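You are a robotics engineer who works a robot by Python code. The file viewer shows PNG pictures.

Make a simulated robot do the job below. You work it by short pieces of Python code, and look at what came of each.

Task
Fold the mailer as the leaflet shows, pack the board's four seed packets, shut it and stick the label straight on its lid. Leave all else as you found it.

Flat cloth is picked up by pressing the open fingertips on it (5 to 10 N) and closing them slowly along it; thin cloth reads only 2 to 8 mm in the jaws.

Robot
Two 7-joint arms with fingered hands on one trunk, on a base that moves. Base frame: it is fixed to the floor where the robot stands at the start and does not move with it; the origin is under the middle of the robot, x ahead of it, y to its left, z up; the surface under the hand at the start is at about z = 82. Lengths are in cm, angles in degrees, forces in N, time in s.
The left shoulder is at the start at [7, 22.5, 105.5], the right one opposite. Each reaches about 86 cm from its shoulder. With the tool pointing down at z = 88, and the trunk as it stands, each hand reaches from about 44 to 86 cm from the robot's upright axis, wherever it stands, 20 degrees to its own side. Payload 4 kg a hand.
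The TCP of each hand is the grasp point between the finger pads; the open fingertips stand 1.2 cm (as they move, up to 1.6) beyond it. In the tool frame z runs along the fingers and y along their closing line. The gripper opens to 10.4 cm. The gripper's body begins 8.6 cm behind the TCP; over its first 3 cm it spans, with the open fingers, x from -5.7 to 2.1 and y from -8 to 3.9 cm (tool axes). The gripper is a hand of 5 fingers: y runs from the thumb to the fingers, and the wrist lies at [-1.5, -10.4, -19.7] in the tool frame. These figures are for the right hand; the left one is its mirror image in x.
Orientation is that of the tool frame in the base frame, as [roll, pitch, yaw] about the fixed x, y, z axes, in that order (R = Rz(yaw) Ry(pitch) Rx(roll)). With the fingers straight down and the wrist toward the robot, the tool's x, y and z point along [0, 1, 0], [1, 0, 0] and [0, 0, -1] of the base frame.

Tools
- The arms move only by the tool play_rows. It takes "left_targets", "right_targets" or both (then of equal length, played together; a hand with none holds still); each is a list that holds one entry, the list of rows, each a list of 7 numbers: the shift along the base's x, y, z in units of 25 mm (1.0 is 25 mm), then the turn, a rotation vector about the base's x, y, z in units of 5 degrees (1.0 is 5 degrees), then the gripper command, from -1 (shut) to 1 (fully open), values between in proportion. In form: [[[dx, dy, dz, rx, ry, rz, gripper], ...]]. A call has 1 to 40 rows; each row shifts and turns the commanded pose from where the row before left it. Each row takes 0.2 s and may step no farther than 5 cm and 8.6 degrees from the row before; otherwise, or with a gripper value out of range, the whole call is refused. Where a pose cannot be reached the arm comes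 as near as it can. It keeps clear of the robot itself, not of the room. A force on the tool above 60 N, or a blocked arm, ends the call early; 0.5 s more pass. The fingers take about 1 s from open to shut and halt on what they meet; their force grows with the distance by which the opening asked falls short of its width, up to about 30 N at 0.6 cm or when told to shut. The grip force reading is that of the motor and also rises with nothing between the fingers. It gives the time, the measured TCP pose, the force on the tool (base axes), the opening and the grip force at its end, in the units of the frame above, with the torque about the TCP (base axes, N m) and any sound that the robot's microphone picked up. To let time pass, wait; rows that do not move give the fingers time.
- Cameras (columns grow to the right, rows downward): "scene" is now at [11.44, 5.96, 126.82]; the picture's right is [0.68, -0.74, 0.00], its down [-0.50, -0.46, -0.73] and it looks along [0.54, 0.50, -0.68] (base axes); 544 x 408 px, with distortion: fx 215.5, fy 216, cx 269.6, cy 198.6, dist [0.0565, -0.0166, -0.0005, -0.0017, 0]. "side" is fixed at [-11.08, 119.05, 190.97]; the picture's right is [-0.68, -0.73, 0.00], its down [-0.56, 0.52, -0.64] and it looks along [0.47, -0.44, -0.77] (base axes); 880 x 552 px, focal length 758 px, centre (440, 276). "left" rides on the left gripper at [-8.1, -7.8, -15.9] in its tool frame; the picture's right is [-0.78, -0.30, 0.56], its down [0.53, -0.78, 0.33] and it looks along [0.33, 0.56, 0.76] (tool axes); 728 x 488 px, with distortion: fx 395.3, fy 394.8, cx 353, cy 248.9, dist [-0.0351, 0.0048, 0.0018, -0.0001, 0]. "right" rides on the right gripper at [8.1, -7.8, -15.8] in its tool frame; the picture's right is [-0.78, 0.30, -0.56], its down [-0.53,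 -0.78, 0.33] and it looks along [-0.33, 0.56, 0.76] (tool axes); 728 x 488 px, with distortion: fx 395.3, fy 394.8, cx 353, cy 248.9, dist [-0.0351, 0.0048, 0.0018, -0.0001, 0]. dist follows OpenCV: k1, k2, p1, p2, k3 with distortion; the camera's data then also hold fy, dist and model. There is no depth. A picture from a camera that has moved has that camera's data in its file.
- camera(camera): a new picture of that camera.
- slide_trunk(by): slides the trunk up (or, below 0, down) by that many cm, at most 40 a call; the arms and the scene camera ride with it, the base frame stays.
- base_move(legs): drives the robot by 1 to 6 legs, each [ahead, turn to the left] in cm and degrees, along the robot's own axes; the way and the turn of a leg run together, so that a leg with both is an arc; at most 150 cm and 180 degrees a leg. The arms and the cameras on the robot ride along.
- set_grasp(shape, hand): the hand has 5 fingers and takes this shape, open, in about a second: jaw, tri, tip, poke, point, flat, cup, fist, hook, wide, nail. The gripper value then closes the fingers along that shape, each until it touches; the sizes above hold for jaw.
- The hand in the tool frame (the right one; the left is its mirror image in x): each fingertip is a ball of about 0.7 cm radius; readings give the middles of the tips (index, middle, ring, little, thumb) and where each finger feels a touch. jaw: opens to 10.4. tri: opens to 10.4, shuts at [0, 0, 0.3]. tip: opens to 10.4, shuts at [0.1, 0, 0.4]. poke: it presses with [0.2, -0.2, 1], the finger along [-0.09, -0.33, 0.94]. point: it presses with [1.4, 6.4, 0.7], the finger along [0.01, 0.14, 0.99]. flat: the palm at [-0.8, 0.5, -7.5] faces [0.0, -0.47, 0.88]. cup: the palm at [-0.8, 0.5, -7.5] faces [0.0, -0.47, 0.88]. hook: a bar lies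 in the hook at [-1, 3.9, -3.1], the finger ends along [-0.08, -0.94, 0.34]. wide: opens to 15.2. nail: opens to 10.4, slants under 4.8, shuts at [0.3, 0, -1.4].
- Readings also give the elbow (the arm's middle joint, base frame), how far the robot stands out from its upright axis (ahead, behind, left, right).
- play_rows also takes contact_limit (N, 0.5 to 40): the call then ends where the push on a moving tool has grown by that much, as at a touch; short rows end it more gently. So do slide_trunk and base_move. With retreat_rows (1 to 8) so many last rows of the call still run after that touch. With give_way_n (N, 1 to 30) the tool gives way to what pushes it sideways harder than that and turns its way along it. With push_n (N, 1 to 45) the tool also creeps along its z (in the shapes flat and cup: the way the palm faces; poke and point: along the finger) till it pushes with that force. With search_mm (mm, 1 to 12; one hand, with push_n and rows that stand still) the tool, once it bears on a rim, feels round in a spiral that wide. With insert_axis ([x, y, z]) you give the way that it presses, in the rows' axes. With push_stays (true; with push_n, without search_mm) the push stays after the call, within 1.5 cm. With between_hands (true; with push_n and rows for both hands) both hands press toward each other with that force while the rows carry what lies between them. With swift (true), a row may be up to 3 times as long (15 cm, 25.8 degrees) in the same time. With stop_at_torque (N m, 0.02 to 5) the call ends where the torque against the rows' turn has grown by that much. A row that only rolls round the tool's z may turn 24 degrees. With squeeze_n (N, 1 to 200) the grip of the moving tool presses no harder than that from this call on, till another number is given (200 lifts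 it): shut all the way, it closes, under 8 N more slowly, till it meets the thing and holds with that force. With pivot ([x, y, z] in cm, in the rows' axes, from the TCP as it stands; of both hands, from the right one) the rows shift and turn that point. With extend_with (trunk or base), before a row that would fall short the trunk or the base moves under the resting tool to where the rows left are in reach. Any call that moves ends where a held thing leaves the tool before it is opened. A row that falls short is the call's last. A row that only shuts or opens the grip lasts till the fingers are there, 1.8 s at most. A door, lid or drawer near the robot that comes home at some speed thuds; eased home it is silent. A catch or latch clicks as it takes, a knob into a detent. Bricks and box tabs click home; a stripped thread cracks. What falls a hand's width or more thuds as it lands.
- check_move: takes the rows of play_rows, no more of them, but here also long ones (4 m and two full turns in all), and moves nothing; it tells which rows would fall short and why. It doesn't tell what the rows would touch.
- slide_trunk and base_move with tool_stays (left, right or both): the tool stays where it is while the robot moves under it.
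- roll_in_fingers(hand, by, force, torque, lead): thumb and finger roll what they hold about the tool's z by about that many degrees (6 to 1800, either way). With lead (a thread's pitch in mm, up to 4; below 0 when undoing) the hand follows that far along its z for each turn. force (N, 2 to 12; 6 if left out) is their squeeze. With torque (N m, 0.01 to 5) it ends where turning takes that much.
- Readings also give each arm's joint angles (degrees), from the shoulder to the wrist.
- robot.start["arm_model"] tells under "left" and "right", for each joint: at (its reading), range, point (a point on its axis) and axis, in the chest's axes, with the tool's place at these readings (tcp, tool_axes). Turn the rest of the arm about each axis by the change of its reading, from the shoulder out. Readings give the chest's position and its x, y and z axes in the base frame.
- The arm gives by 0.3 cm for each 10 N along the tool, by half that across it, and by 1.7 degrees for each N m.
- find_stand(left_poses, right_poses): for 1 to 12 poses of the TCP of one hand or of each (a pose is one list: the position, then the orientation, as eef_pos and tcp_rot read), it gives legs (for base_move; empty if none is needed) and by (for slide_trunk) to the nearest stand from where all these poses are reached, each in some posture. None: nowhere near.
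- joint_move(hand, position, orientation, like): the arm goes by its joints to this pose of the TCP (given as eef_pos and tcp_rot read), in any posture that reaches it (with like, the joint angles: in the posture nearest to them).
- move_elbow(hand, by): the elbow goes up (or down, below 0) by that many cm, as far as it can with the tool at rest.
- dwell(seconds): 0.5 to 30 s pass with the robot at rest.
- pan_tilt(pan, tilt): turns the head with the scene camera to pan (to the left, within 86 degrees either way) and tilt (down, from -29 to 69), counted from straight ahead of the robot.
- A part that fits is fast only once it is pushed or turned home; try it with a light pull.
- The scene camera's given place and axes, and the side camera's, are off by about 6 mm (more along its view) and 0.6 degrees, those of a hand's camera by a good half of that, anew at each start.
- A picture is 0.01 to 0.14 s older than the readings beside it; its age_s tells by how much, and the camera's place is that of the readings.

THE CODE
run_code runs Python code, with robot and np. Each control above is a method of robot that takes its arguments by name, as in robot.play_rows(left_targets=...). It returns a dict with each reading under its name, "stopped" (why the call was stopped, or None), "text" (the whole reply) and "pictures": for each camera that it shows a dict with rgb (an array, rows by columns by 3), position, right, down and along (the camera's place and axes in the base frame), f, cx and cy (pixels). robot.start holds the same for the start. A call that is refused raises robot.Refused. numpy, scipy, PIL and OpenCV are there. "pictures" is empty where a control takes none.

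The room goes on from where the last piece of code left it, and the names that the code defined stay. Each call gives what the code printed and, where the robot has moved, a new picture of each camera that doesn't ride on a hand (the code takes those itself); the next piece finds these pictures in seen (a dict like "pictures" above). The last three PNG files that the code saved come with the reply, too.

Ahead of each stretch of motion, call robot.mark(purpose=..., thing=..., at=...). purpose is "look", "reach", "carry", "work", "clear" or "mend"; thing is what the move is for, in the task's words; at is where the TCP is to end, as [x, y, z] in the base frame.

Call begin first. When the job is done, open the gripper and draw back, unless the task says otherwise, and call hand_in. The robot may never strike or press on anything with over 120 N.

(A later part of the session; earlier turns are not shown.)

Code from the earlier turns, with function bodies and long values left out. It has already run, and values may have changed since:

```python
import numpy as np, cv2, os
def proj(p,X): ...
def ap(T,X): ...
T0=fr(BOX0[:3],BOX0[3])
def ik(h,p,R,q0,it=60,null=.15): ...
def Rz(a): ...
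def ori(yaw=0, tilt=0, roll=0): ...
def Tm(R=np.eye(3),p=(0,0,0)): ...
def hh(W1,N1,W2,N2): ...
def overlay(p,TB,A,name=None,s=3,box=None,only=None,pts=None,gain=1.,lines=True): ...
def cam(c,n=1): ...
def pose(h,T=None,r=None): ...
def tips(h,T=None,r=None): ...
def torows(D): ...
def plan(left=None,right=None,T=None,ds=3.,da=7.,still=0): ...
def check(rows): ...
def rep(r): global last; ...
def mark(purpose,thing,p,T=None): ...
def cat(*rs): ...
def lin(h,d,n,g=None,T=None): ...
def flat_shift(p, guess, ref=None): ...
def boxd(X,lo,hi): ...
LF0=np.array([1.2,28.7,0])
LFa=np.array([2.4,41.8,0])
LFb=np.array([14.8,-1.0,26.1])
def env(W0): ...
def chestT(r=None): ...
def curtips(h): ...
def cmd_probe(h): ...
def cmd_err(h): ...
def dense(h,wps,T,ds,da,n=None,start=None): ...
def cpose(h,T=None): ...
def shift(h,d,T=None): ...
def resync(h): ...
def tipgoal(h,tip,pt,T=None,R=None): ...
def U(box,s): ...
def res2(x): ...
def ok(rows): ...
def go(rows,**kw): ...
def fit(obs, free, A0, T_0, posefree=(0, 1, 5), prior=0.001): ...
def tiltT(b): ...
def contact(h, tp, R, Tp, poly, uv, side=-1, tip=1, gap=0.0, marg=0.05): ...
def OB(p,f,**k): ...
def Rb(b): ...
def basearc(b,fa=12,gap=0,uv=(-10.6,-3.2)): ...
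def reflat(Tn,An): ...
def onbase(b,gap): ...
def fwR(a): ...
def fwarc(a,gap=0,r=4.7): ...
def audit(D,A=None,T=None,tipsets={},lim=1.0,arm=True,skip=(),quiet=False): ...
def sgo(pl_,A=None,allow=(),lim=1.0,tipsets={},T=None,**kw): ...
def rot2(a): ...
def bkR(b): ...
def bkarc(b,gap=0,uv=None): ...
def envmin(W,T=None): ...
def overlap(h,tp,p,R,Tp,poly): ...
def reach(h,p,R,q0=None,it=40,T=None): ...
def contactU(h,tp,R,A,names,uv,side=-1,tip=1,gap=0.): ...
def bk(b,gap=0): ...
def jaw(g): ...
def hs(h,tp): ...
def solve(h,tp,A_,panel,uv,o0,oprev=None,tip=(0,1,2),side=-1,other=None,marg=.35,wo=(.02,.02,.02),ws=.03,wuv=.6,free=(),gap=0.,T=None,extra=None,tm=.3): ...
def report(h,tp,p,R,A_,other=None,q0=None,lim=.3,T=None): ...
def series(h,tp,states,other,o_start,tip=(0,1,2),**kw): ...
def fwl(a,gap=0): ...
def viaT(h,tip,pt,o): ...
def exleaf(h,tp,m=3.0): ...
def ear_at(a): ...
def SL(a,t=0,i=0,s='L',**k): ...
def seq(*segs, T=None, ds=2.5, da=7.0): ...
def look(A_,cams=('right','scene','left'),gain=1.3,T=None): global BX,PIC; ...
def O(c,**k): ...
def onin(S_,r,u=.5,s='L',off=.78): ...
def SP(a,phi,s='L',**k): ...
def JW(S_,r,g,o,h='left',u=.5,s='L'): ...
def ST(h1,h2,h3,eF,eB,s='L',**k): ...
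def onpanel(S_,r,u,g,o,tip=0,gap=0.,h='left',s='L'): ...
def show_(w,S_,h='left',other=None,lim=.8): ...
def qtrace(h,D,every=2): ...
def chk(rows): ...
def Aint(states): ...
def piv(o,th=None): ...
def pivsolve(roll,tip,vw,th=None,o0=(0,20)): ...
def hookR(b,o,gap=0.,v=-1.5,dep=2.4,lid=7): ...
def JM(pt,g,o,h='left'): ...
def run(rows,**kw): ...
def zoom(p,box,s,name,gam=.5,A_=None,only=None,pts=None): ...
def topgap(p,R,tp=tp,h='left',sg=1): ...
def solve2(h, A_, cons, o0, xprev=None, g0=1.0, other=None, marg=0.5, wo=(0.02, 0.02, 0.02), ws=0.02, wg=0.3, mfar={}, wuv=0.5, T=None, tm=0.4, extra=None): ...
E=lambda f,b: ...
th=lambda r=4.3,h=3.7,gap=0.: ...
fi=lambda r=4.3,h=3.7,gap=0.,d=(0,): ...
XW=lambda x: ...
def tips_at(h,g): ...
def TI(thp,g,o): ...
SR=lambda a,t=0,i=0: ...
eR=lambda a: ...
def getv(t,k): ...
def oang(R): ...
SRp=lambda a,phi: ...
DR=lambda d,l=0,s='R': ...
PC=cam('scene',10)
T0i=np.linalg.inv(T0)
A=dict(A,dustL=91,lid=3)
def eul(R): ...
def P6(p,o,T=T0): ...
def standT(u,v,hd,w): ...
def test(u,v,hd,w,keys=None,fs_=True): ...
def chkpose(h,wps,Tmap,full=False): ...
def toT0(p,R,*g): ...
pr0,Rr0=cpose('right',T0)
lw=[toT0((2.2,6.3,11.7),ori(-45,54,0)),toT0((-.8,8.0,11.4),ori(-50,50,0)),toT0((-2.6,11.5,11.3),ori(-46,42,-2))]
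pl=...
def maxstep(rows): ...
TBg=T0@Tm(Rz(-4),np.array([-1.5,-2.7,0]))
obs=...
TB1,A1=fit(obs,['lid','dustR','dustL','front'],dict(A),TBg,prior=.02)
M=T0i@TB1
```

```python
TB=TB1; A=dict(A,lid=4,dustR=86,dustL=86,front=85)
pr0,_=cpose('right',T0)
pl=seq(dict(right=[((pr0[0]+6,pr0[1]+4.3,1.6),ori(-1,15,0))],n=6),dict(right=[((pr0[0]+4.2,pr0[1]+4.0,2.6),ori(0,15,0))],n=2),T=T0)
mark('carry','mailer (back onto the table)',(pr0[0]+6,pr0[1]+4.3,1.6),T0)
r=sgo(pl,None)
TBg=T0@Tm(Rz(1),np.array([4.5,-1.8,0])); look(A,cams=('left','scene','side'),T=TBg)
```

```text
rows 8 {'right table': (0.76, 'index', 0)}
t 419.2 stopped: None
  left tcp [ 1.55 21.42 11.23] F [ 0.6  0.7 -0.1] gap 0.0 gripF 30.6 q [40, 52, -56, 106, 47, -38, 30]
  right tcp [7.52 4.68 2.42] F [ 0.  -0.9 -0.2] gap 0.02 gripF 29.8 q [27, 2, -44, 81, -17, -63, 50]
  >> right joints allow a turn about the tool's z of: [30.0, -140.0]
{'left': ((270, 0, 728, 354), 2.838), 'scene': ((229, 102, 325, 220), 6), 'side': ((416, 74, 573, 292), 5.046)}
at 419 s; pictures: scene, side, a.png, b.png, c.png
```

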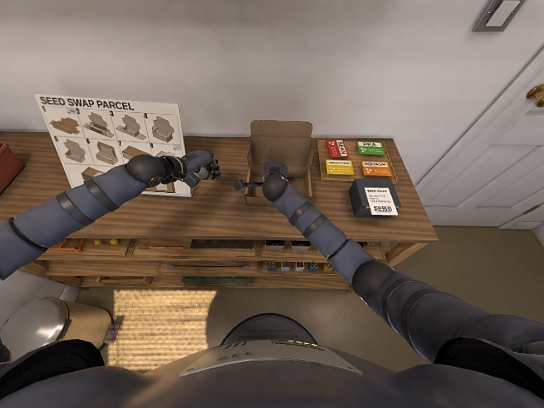

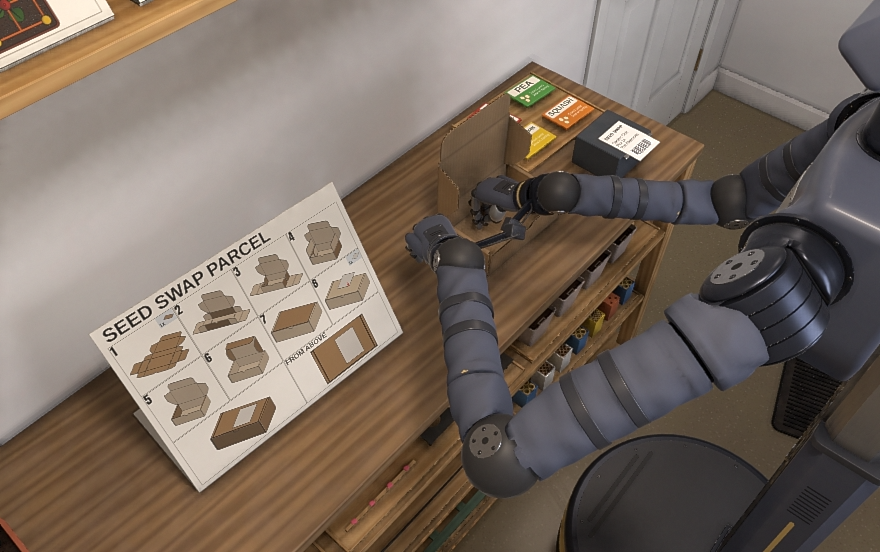

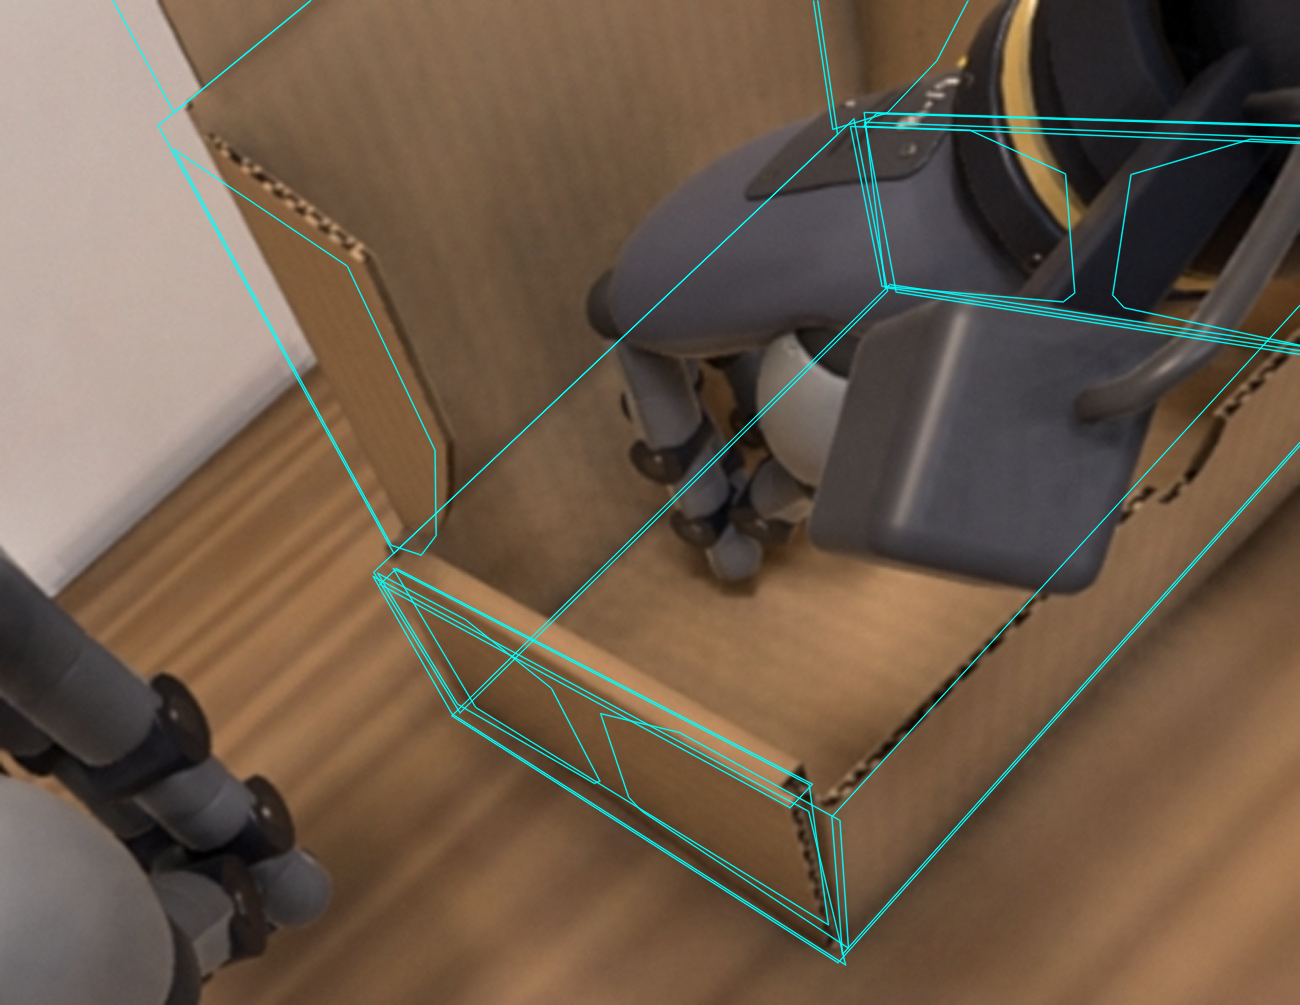

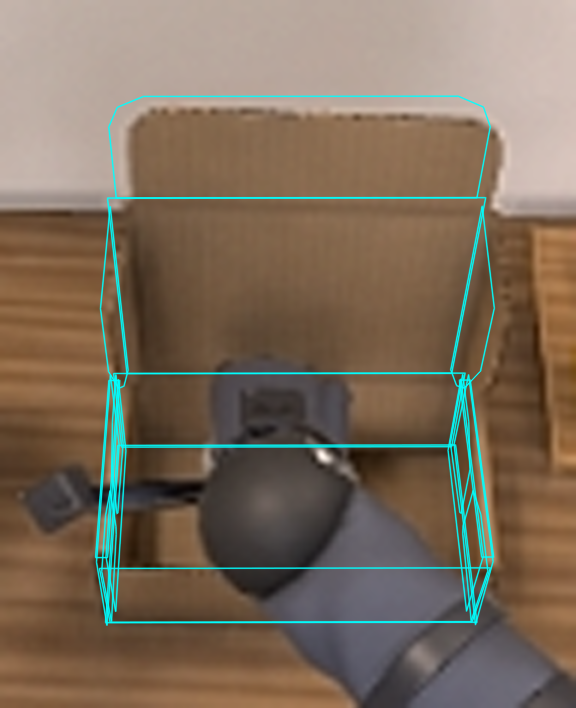

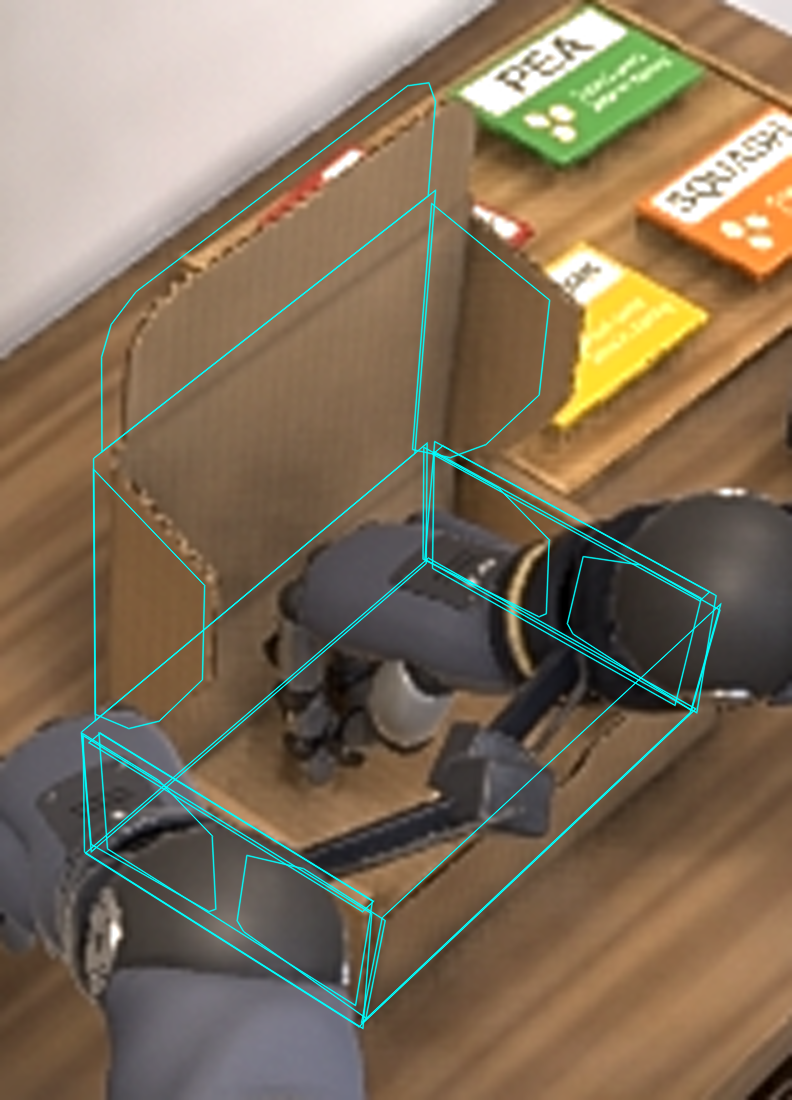

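```python
obs=O('left',lidL=(187,105),dustL=(369,252),dustL2=(454,444),outLF=(833,947),fwL=(825,803))+O('side',dustL=(218,583),dustR=(584,308),lidL=(112,460))+O('scene',dustR=(508,306),lidR=(498,208),fwL=(102,563),lidL=(122,200),fwR=(487,572))
TB,A1=fit(obs,['lid','dustR','dustL','front'],dict(A),TBg,prior=.05)
def boxpos(): M=T0i@TB; print('box in T0',M[:3,3].round(2),np.degrees(np.arctan2(M[1,0],M[0,0])).round(1))
boxpos()
mark('reach','seed packets (drive within reach)',pose('right',T0)[0],T0)
r=robot.base_move(legs=[[11,15]],tool_stays='both'); rep(r); print(r['text'][-420:])
C=T0i@chestT(); print('chest',C[:3,3].round(1),np.degrees(np.arctan2(C[1,0],C[0,0])).round(1)); print(cmd_err('left'),cmd_err('right'))
```

```text
pose [-0.15 -0.47  0.    0.    0.   -2.59] {'lid': 5.2, 'dustR': 82.8, 'dustL': 86.7, 'front': 84.7} res [0.7 3.1 2.7 0.5 0.2 1.1 1.2 2.3 2.9 0.6 0.2 0.1 1. ]
box in T0 [ 4.36 -2.27  0.  ] -1.6
t 422.3 stopped: None
  left tcp [-3.68 19.66 11.46] F [0.4 0.1 0.8] gap 0.0 gripF 29.8 q [38, 41, -61, 116, 37, -46, 32]
  right tcp [1.93 3.   2.39] F [-0.5  0.1  0.1] gap 0.02 gripF 29.7 q [4, 20, -38, 114, -24, -76, 60]
, [-4.22, 0.48, -1.23], [-0.09, 0.31, -0.09]]
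right_joint angles: [4.1, 20.5, -38.1, 113.9, -24.5, -75.6, 59.5]
right_elbow: [30.44, 12.61, 95.68]
trunk travel left (down, up): [-76.3, 17.7]
robot x, y, heading: [8.25, 39.25, 21.5]
stands out: [53.4, 27.0, 50.2, 40.3]
chest position: [8.17, 39.2, 126.73]
chest axes: [[0.9305, 0.3662, 0.0001], [-0.3662, 0.9305, 0.0002], [0.0, -0.0002, 1.0]]
head pan, tilt: [0.0, 55.9]
chest [-44.5   1.5  44.6] 16.0
[ 0.05  0.07 -0.1 ] [ 0.01 -0.02 -0.17]
at 422 s; pictures: scene, side
```

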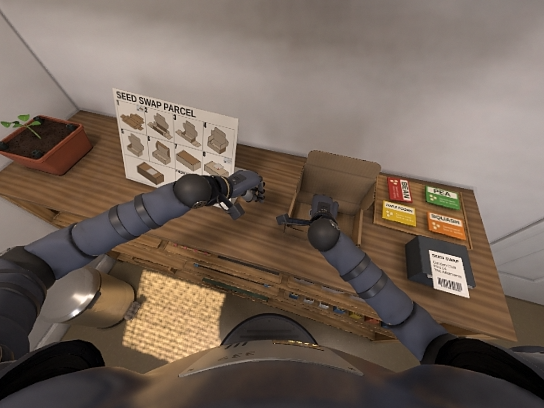

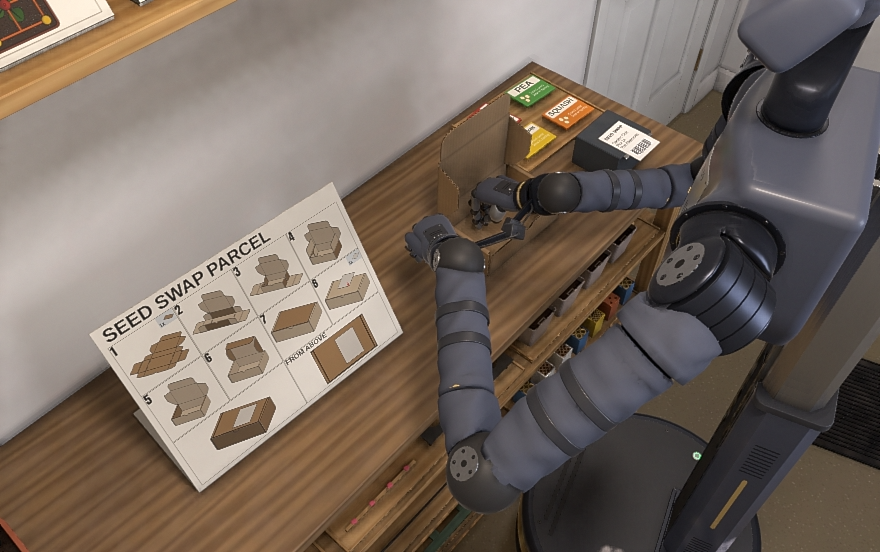

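```python
A=dict(A,lid=5)
def env(W0):
    X=W0[:,:3]; d={}
    d['table']=boxd(X,(-14,-52,-3.2),(33.3,110,-.16)); d['shelf']=boxd(X,(-13.5,-52,-80),(33.3,110,-3))
    d['wall']=33.0-X[:,0]; d['disp']=boxd(X,(-6.6,-39.8,0),(4.6,-27.5,7.6)); d['label']=boxd(X,(-10,-37.4,7.4),(.4,-29.4,7.9))
    d['board']=boxd(X,(7,-46.8,0),(31,-18,1.1))
    a=LFa/np.linalg.norm(LFa); b=LFb-a*(LFb@a); lb=np.linalg.norm(b); b/=lb; Y=(X-LF0)@np.array([a,b,np.cross(a,b)]).T
    d['leaflet']=boxd(Y,(-1,0,-.3),(42,lb,.3))
    for k,(c,y) in PK.items(): d['pk'+k]=boxd((X-c)@Rz(y),(-3.5,-5,-.6),(3.5,5,0))
    return {k:v-W0[:,3] for k,v in d.items()}
PK={'BEAN':(np.array([24.2,-26.0,2.45]),94.3),'PEA':(np.array([24.4,-39.4,2.5]),-4.3),'CORN':(np.array([14.0,-25.5,2.5]),-2.2),'SQUASH':(np.array([13.2,-38.7,2.55]),-2)}
def auditT0(pl_,A_,**k): return audit(pl_[1],A_,T=TB,**k)
w=[((4.5,-.5,7.5),ori(3,16,0),-1),((1.8,-4.5,10),ori(14,18,0),-.9),((.3,-11,11),ori(32,18,0),-.6),((2.5,-18.5,12),ori(55,15,-3),-.1),((11.5,-23.5,12),ori(78,8,-7),.5),((21.5,-25.8,9.5),ori(94,0,-8),.85)]
pl=plan(right=w,T=T0,ds=3.2,da=7.5,still=1); print(qtrace('right',pl[1])); print(audit(pl[1],A,lim=2,tipsets={'right':jaw})[0],chk(pl[0]),maxstep(pl[0]))
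```

```text
[[4, -38, -26, -76, 60], [2, -36, -21, -80, 54], [-7, -29, -8, -67, 52], [-22, -16, 3, -42, 57], [-59, 22, 22, -17, 43], [-58, 30, 104, -21, -45], [-51, 19, 147, -29, -89], [-65, 29, 163, -41, -108, np.float64(2.9)], [-65, 34, 163, -53, -116, np.float64(16.4)]]
rows 16 {'right table': (1.54, 'thumb', 0), 'right base': (1.38, 'thumb', 0), 'right back': (1.64, 'middle', 0), 'right lid': (1.59, 'middle', 0), 'right dustR': (0.17, 'ring', 7), 'right reach': (-48.27, '[-65.0, 123.0, 34.0, 64.0, 163.0, -53.0, -116.0]', 16)}
[] right hand would fall short: row 15, 16 (row 15: joint 1, 5 at its end (1 is at the shoulder); short by 3.2 cm and 5.0 degrees; another posture of the [('right_targets', 3.1, 7.2, 17)]
at 422 s; pictures: scene, side
```

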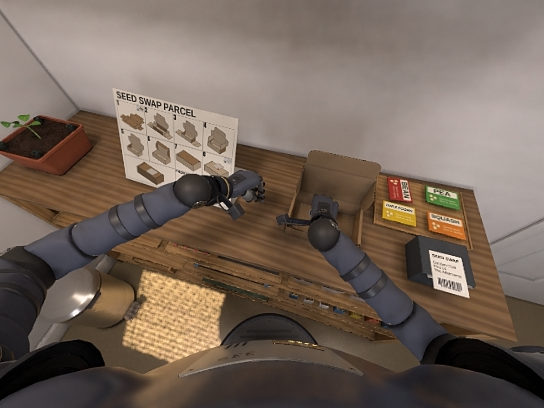

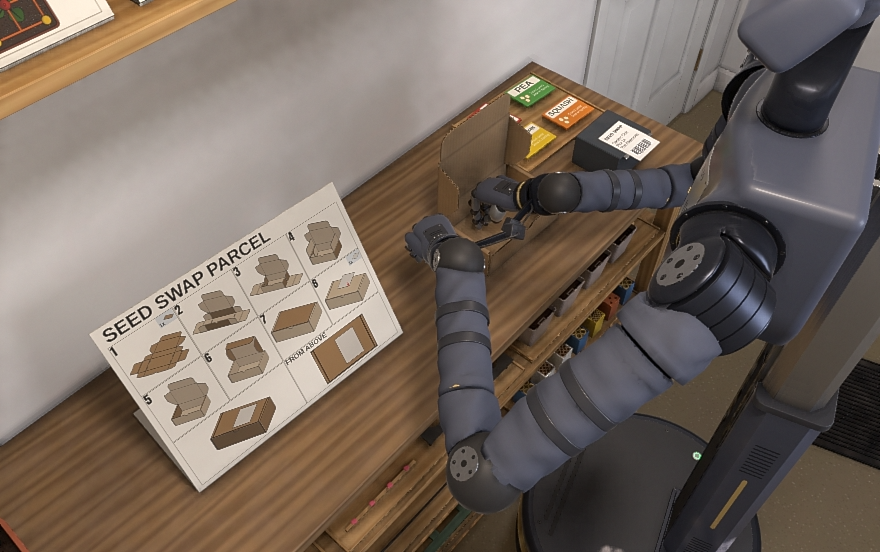

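```python
def qfull(h,D,every=2):
    Ci=np.linalg.inv(chestT()); q=np.array(last[h+'_joint angles']); out=[]
    for i,(p,R) in enumerate(zip(D[h][0],D[h][1])):
        q,e,pts=ik(h,ap(Ci,p),Ci[:3,:3]@R,q,14,.03)
        if i%every==0: print('  ',q.round().astype(int).tolist(),'elb',ap(T0i@chestT(),pts[3]).round(),'%.1f'%e)
for nm,w in {'a':[((4.8,-.5,7.5),ori(8,6,0),-1),((1.8,-4.5,9.3),ori(24,0,0),-.9),((-.3,-11,9.3),ori(42,-3,0),-.6),((2.5,-19.5,10),ori(55,-3,-2),-.1),((11.5,-23.8,11),ori(74,-2,-5),.5),((21.5,-25.8,9.5),ori(94,0,-8),.85)],
 'b':[((4.8,-.5,7.5),ori(4,6,0),-1),((2.3,-4.5,9),ori(12,-4,0),-.9),((.3,-11,9),ori(22,-8,0),-.6),((3.5,-20.5,9.5),ori(38,-8,0),-.1),((12.5,-24.5,10.5),ori(66,-4,-4),.5),((21.5,-25.8,9.5),ori(94,0,-8),.85)]}.items():
    pl=plan(right=w,T=T0,ds=3.2,da=7.5,still=1); qfull('right',pl[1]); print(nm,audit(pl[1],A,lim=2,tipsets={'right':jaw})[0],chk(pl[0]),maxstep(pl[0]))
```

```text
[4, 20, -38, 114, -26, -76, 60] elb [-25. -27.  13.] 0.0
   [8, 26, -32, 125, -3, -86, 45] elb [-22. -29.  15.] 0.0
   [7, 38, -27, 131, 17, -83, 36] elb [-21. -35.  18.] 0.0
   [1, 54, -21, 133, 36, -69, 25] elb [-22. -43.  25.] 0.0
   [-7, 72, -15, 129, 54, -52, 11] elb [-22. -48.  33.] 0.0
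   [-10, 84, -14, 120, 78, -39, -14] elb [-21. -49.  40.] 0.0
   [5, 74, -16, 104, 92, -54, -45] elb [-20. -48.  35.] 0.0
   [22, 63, -21, 85, 95, -70, -68] elb [-16. -44.  31.] 0.0
   [40, 52, -27, 59, 93, -83, -92] elb [-10. -38.  30.] 0.0
rows 16 {'right table': (1.54, 'thumb', 0), 'right base': (1.38, 'thumb', 0), 'right back': (1.64, 'middle', 0), 'right lid': (1.59, 'middle', 0), 'right dustR': (-0.51, 'middle', 8), 'right topR': (1.88, 'middle', 7), 'right innerR': (1.88, 'middle', 7)}
a [] every row is in reach [('right_targets', 3.1, 7.3, 17)]
   [4, 20, -38, 114, -26, -76, 60] elb [-25. -27.  13.] 0.0
   [8, 23, -32, 124, -6, -90, 47] elb [-22. -28.  14.] 0.0
   [7, 33, -24, 130, 15, -93, 39] elb [-22. -33.  17.] 0.0
   [0, 47, -15, 132, 32, -84, 32] elb [-23. -41.  22.] 0.0
   [-8, 61, -6, 127, 49, -68, 19] elb [-24. -46.  28.] 0.0
   [-9, 69, -4, 117, 66, -58, -3] elb [-23. -48.  33.] 0.0
   [3, 69, -11, 105, 81, -59, -30] elb [-21. -47.  32.] 0.0
   [17, 63, -16, 90, 89, -67, -56] elb [-17. -44.  30.] 0.0
   [32, 55, -22, 71, 91, -78, -80] elb [-13. -41.  29.] 0.0
rows 17 {'right table': (1.54, 'thumb', 0), 'right base': (1.38, 'thumb', 0), 'right back': (1.64, 'middle', 0), 'right lid': (1.59, 'middle', 0), 'right dustR': (-0.94, 'little', 5), 'right sideR': (1.43, 'index', 7), 'right topR': (1.3, 'middle', 6), 'right innerR': (1.3, 'middle', 6)}
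b [] every row is in reach [('right_targets', 3.1, 7.2, 18)]
at 422 s; pictures: scene, side
```

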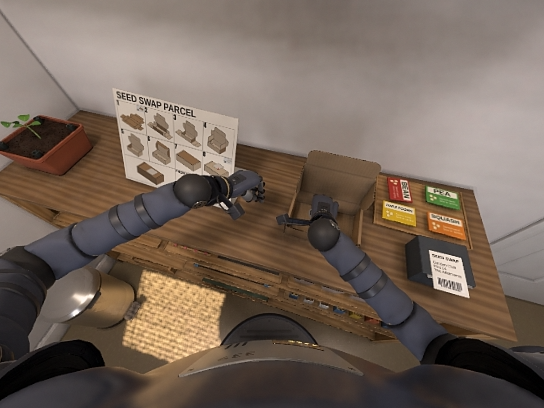

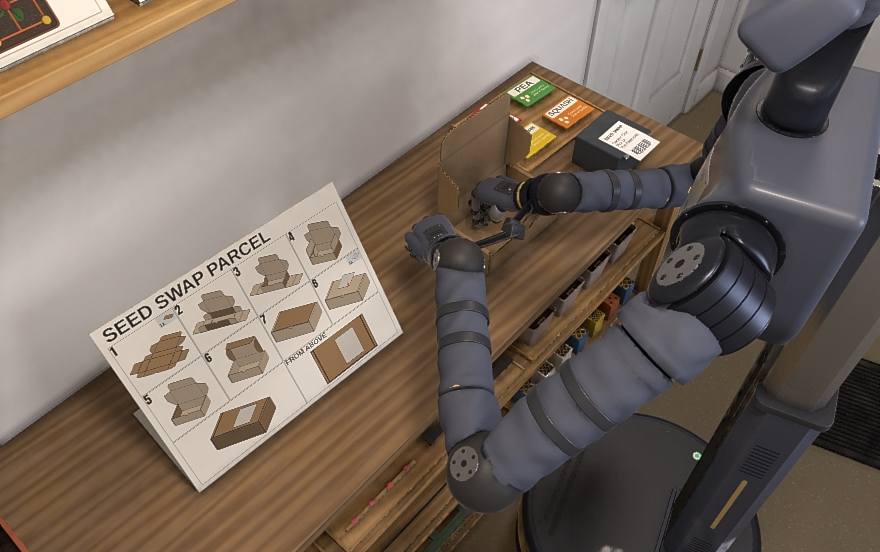

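```python
w=[((4.3,-.3,7.5),ori(8,6,0),-1),((.2,-4,9.4),ori(26,0,0),-1),((-2.0,-10.5,9.6),ori(44,-2,0),-.9),((-.6,-18,10),ori(56,-2,-2),-.5),((5,-22.6,10.5),ori(66,-2,-3),0),((13,-24.6,10.8),ori(80,-1,-6),.6),((22,-25.9,9),ori(94,0,-8),.85)]
pl=plan(right=w,T=T0,ds=3.2,da=7.5,still=2); bad,wst=audit(pl[1],A,lim=2,tipsets={'right':jaw}); print(chk(pl[0]),maxstep(pl[0]))
assert not bad and wst.get('right dustR',(9,))[0]>1
mark('reach','seed packet BEAN',w[-1][0],T0)
r=go(pl[0]); print(pose('right',T0)[0].round(2),tips('right',T0).round(2).tolist())
PR=cam('right',3); PC=cam('scene',6)
def pkc(k,dz=0): c,y=PK[k]; return np.array([c+Rz(y)@np.array([a*3.47,b*4.95,dz]) for a,b in((1,1),(1,-1),(-1,-1),(-1,1))])
def showpk(p,name,box=None,s=None,gain=1.2,ks=None):
    allp=np.vstack([pkc(k) for k in(ks or PK)]); q=proj(p,ap(T0,allp)); H,W=p['rgb'].shape[:2]
    if box is None:
        q=q[(q>-5e3).all(1)]; box=(max(0,int(q[:,0].min())-20),max(0,int(q[:,1].min())-20),min(W,int(q[:,0].max())+20),min(H,int(q[:,1].max())+20)); s=min(10,1300/(box[2]-box[0]),1050/(box[3]-box[1]))
    return overlay(p,TB,{},name,s=s,box=box,pts=ap(T0,allp),gain=gain,lines=False)
BX={'right':showpk(PR,'a.png'),'scene':showpk(PC,'b.png')}; print(BX)
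```

```text
rows 17 {'right table': (1.54, 'thumb', 0), 'right base': (1.38, 'thumb', 0), 'right back': (1.64, 'middle', 0), 'right lid': (1.59, 'middle', 0), 'right dustR': (1.11, 'little', 7)}
right hand would fall short: row 16, 17 (row 16: joint 1, 5 at its end (1 is at the shoulder); short by 2.6 cm and 4.0 degrees; another posture of the [('right_targets', 3.2, 7.4, 19)]
CHECK right hand would fall short: row 16, 17 (row 16: joint 1, 5 at its end (1 is at the shoulder); short by 2.6 cm and 4.0 degrees; another posture of the arm reaches the last pose; with extend_with the robot looks for a place from which the rows are in reach)
Traceback (most recent call last):
  File "code183", line 5, in <module>
    r=go(pl[0]); print(pose('right',T0)[0].round(2),tips('right',T0).round(2).tolist())
  File "code26", line 8, in go
    if not ok(rows): raise RuntimeError('not moved')
                     ^^^^^^^^^^^^^^^^^^^^^^^^^^^^^^^
RuntimeError: not moved
at 422 s; pictures: scene, side
```

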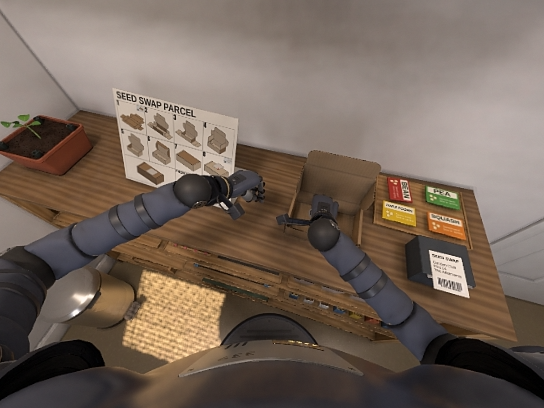

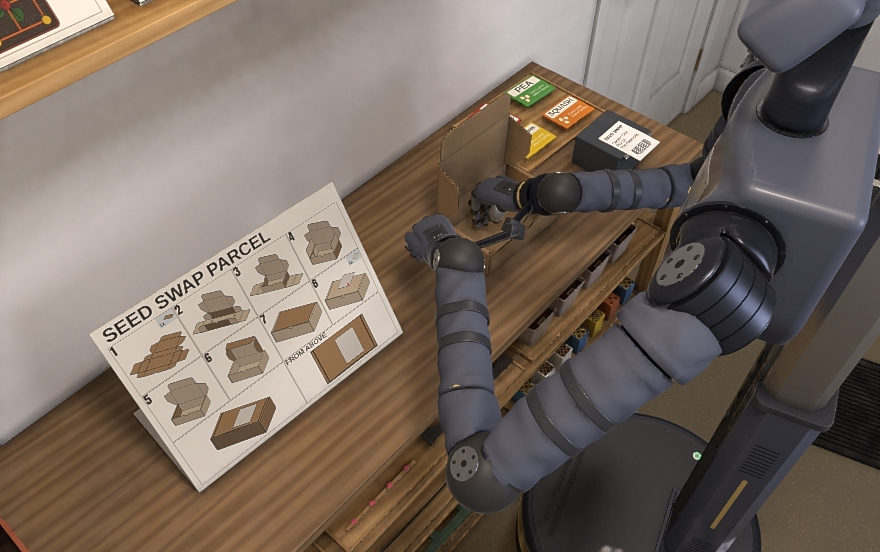

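```python
V={'c':[((4,0,7.8),ori(14,5,0),-1),((.2,-1.2,9.4),ori(48,0,0),-1),((-1.8,-5.5,9.6),ori(78,0,0),-1),((-1.6,-16,10),ori(86,0,0),-.7),((3,-22,10.5),ori(90,0,-2),-.1),((13,-24.6,10.8),ori(92,0,-6),.6),((22,-25.9,9),ori(94,0,-8),.85)],
'd':[((4,0,7.8),ori(12,3,0),-1),((.0,-2.5,9.4),ori(38,-5,3),-1),((-2.2,-8,9.6),ori(60,-6,5),-1),((-1.8,-16,10),ori(70,-6,5),-.7),((3,-22,10.5),ori(78,-4,2),-.1),((13,-24.6,10.8),ori(86,-2,-4),.6),((22,-25.9,9),ori(94,0,-8),.85)]}
for nm,w in V.items():
    pl=plan(right=w,T=T0,ds=3.2,da=7.5,still=1); qfull('right',pl[1],3); print(nm,audit(pl[1],A,lim=2,tipsets={'right':jaw})[0],chk(pl[0]),maxstep(pl[0]))
```

```text
[4, 20, -38, 114, -26, -76, 60] elb [-25. -27.  13.] 0.0
   [10, 29, -34, 126, 4, -83, 41] elb [-21. -31.  16.] 0.0
   [13, 41, -34, 129, 27, -75, 26] elb [-19. -36.  20.] 0.0
   [16, 54, -36, 128, 50, -63, 5] elb [-18. -41.  25.] 0.0
   [16, 67, -36, 125, 75, -53, -23] elb [-18. -46.  32.] 0.0
   [8, 83, -32, 118, 103, -46, -55] elb [-20. -49.  40.] 0.0
   [13, 78, -28, 101, 110, -59, -72] elb [-19. -48.  37.] 0.0
   [30, 63, -29, 78, 101, -74, -82] elb [-14. -43.  32.] 0.0
rows 23 {'right table': (1.54, 'thumb', 0), 'right base': (1.38, 'thumb', 0), 'right back': (1.64, 'middle', 0), 'right lid': (1.59, 'middle', 0), 'right dustR': (1.27, 'little', 14)}
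c [] every row is in reach [('right_targets', 3.2, 7.4, 24)]
   [4, 20, -38, 114, -26, -76, 60] elb [-25. -27.  13.] 0.0
   [10, 28, -32, 126, 6, -87, 40] elb [-21. -30.  16.] 0.0
   [13, 40, -30, 129, 33, -81, 26] elb [-19. -36.  20.] 0.0
   [9, 59, -27, 128, 60, -66, 3] elb [-19. -44.  27.] 0.0
   [-1, 79, -20, 121, 88, -51, -28] elb [-21. -49.  37.] 0.0
   [6, 75, -18, 103, 100, -61, -56] elb [-20. -48.  35.] 0.0
   [27, 61, -23, 80, 96, -76, -76] elb [-15. -43.  30.] 0.0
rows 20 {'right table': (1.54, 'thumb', 0), 'right base': (1.38, 'thumb', 0), 'right back': (1.64, 'middle', 0), 'right lid': (1.59, 'middle', 0), 'right dustR': (0.68, 'palm', 10)}
d [] every row is in reach [('right_targets', 3.2, 7.5, 21)]
at 422 s; pictures: scene, side
```

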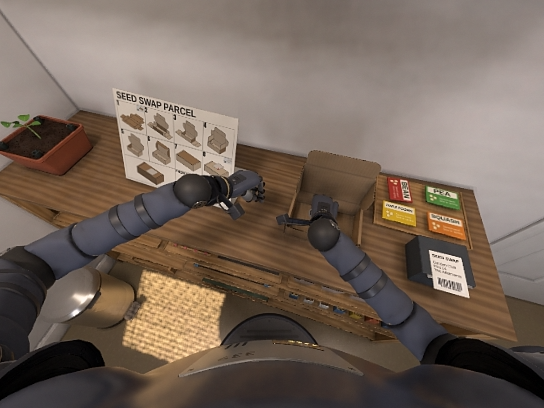

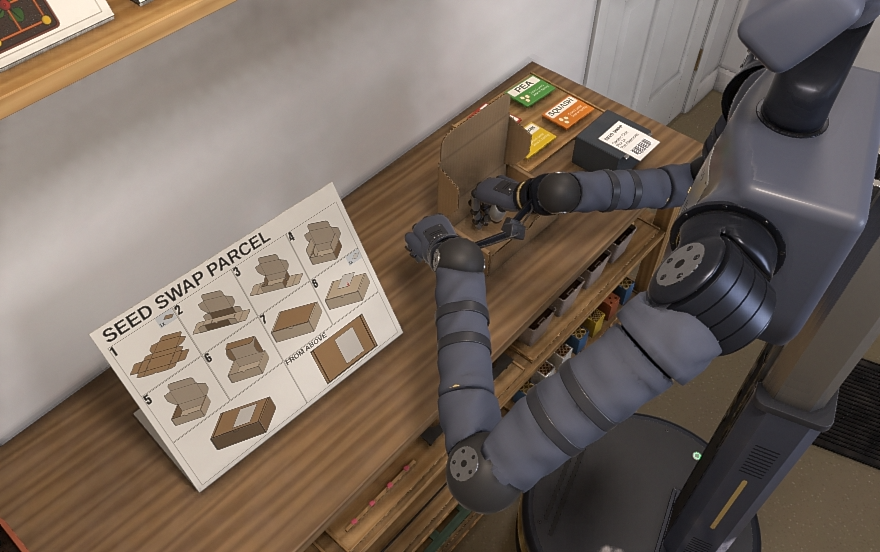

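```python
w=[((4,0,7.8),ori(13,4,0),-1),((-.1,-2.2,9.4),ori(42,-3,2),-1),((-2.3,-7.5,9.6),ori(66,-3,2),-1),((-2.0,-16,10),ori(78,-3,2),-.7),((3,-22,10.5),ori(84,-2,0),-.1),((13,-24.6,10.8),ori(90,-1,-5),.6),((22,-25.9,9),ori(94,0,-8),.85)]
pl=plan(right=w,T=T0,ds=3.4,da=7.8,still=2); bad,wst=audit(pl[1],A,lim=2,tipsets={'right':jaw}); print(chk(pl[0]),maxstep(pl[0]))
print(chk(plan(right=w+[((24,-26,2.4),ori(94,0,-8),.85)],T=T0,ds=3.4,da=7.8)[0]))
assert not bad and wst.get('right dustR',(9,))[0]>1
mark('reach','seed packet BEAN',w[-1][0],T0)
r=go(pl[0]); print(pose('right',T0)[0].round(2),tips('right',T0).round(2).tolist())
PR=cam('right',3); PC=cam('scene',6)
def pkc(k,dz=0): c,y=PK[k]; return np.array([c+Rz(y)@np.array([a*3.47,b*4.95,dz]) for a,b in((1,1),(1,-1),(-1,-1),(-1,1))])
def showpk(p,name,box=None,s=None,gain=1.2,ks=None):
    allp=np.vstack([pkc(k) for k in(ks or PK)]); q=proj(p,ap(T0,allp)); H,W=p['rgb'].shape[:2]
    if box is None:
        q=q[(q>-5e3).all(1)]; box=(max(0,int(q[:,0].min())-20),max(0,int(q[:,1].min())-20),min(W,int(q[:,0].max())+20),min(H,int(q[:,1].max())+20)); s=min(10,1300/(box[2]-box[0]),1050/(box[3]-box[1]))
    return overlay(p,TB,{},name,s=s,box=box,pts=ap(T0,allp),gain=gain,lines=False)
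BX={'right':showpk(PR,'a.png'),'scene':showpk(PC,'b.png')}; print(BX)
```

```text
rows 20 {'right table': (1.54, 'thumb', 0), 'right base': (1.38, 'thumb', 0), 'right back': (1.64, 'middle', 0), 'right lid': (1.59, 'middle', 0), 'right dustR': (0.98, 'palm', 11)}
every row is in reach [('right_targets', 3.3, 7.7, 22)]
every row is in reach
Traceback (most recent call last):
  File "code185", line 4, in <module>
    assert not bad and wst.get('right dustR',(9,))[0]>1
           ^^^^^^^^^^^^^^^^^^^^^^^^^^^^^^^^^^^^^^^^^^^^
AssertionError
at 422 s; pictures: scene, side
```

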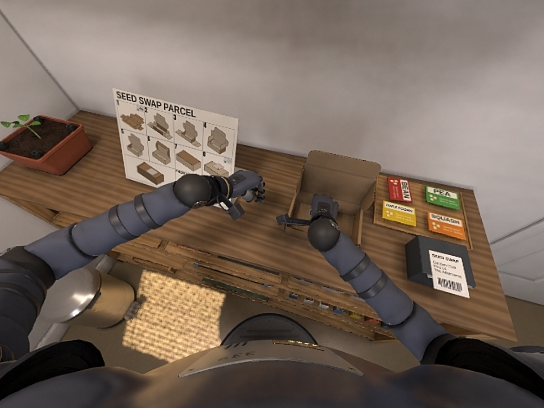

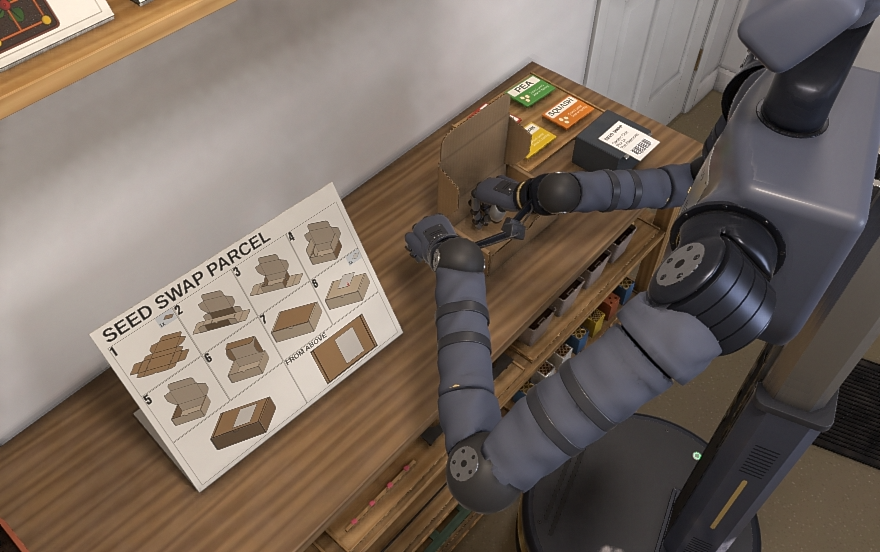

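```python
w=[((4,0,7.8),ori(13,4,0),-1),((-.3,-2.2,9.4),ori(43,-3,1),-1),((-2.6,-7.5,9.6),ori(68,-2,0),-1),((-2.2,-16,10),ori(80,-2,0),-.7),((3,-22,10.5),ori(85,-2,-1),-.1),((13,-24.6,10.8),ori(90,-1,-5),.6),((22,-25.9,9),ori(94,0,-8),.85)]
pl=plan(right=w,T=T0,ds=3.4,da=7.8,still=2); bad,wst=audit(pl[1],A,lim=2,tipsets={'right':jaw})
def pkc(k,dz=0): c,y=PK[k]; return np.array([c+Rz(y)@np.array([a*3.47,b*4.95,dz]) for a,b in((1,1),(1,-1),(-1,-1),(-1,1))])
def showpk(p,name,box=None,s=None,gain=1.2,ks=None):
    allp=np.vstack([pkc(k) for k in(ks or PK)]); q=proj(p,ap(T0,allp)); H,W=p['rgb'].shape[:2]
    if box is None:
        q=q[(q>-5e3).all(1)]; box=(max(0,int(q[:,0].min())-20),max(0,int(q[:,1].min())-20),min(W,int(q[:,0].max())+20),min(H,int(q[:,1].max())+20)); s=min(10,1300/(box[2]-box[0]),1050/(box[3]-box[1]))
    return overlay(p,TB,{},name,s=s,box=box,pts=ap(T0,allp),gain=gain,lines=False)
assert not bad and wst.get('right dustR',(9,))[0]>1 and ok(plan(right=w+[((24,-26,2.4),ori(94,0,-8),.85)],T=T0,ds=3.4,da=7.8)[0])
mark('reach','seed packet BEAN',w[-1][0],T0)
r=go(pl[0]); print(pose('right',T0)[0].round(2),tips('right',T0).round(2).tolist())
PR=cam('right',3); PC=cam('scene',6)
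BX={'right':showpk(PR,'a.png'),'scene':showpk(PC,'b.png')}; print(BX)
```

```text
rows 20 {'right table': (1.54, 'thumb', 0), 'right base': (1.38, 'thumb', 0), 'right back': (1.64, 'middle', 0), 'right lid': (1.59, 'middle', 0), 'right dustR': (1.59, 'palm', 11)}
t 427.1 stopped: None
  left tcp [-3.65 19.66 11.43] F [0.4 0.4 0.8] gap 0.0 gripF 29.9 q [38, 41, -61, 116, 37, -46, 32]
  right tcp [ 18.28 -23.17   8.85] F [ 0.7 -0.6  0.5] gap 9.49 gripF 0.1 q [42, 50, -26, 56, 90, -84, -94]
  >> left_mean force: [0.01, -0.06, 0.38] | right_mean force: [0.21, -0.15, 0.01] | right joints allow a turn about the tool's z of: [280.0, -80.0]
[ 21.99 -25.95   8.85] [[21.03, -20.49, 8.29], [22.74, -20.43, 8.58], [24.28, -20.12, 9.18], [25.62, -20.1, 11.15], [22.49, -31.51, 8.66]]
{'right': ((0, 121, 397, 488), 2.861), 'scene': ((362, 156, 485, 259), 10)}
at 427 s; pictures: scene, side, a.png, b.png
```

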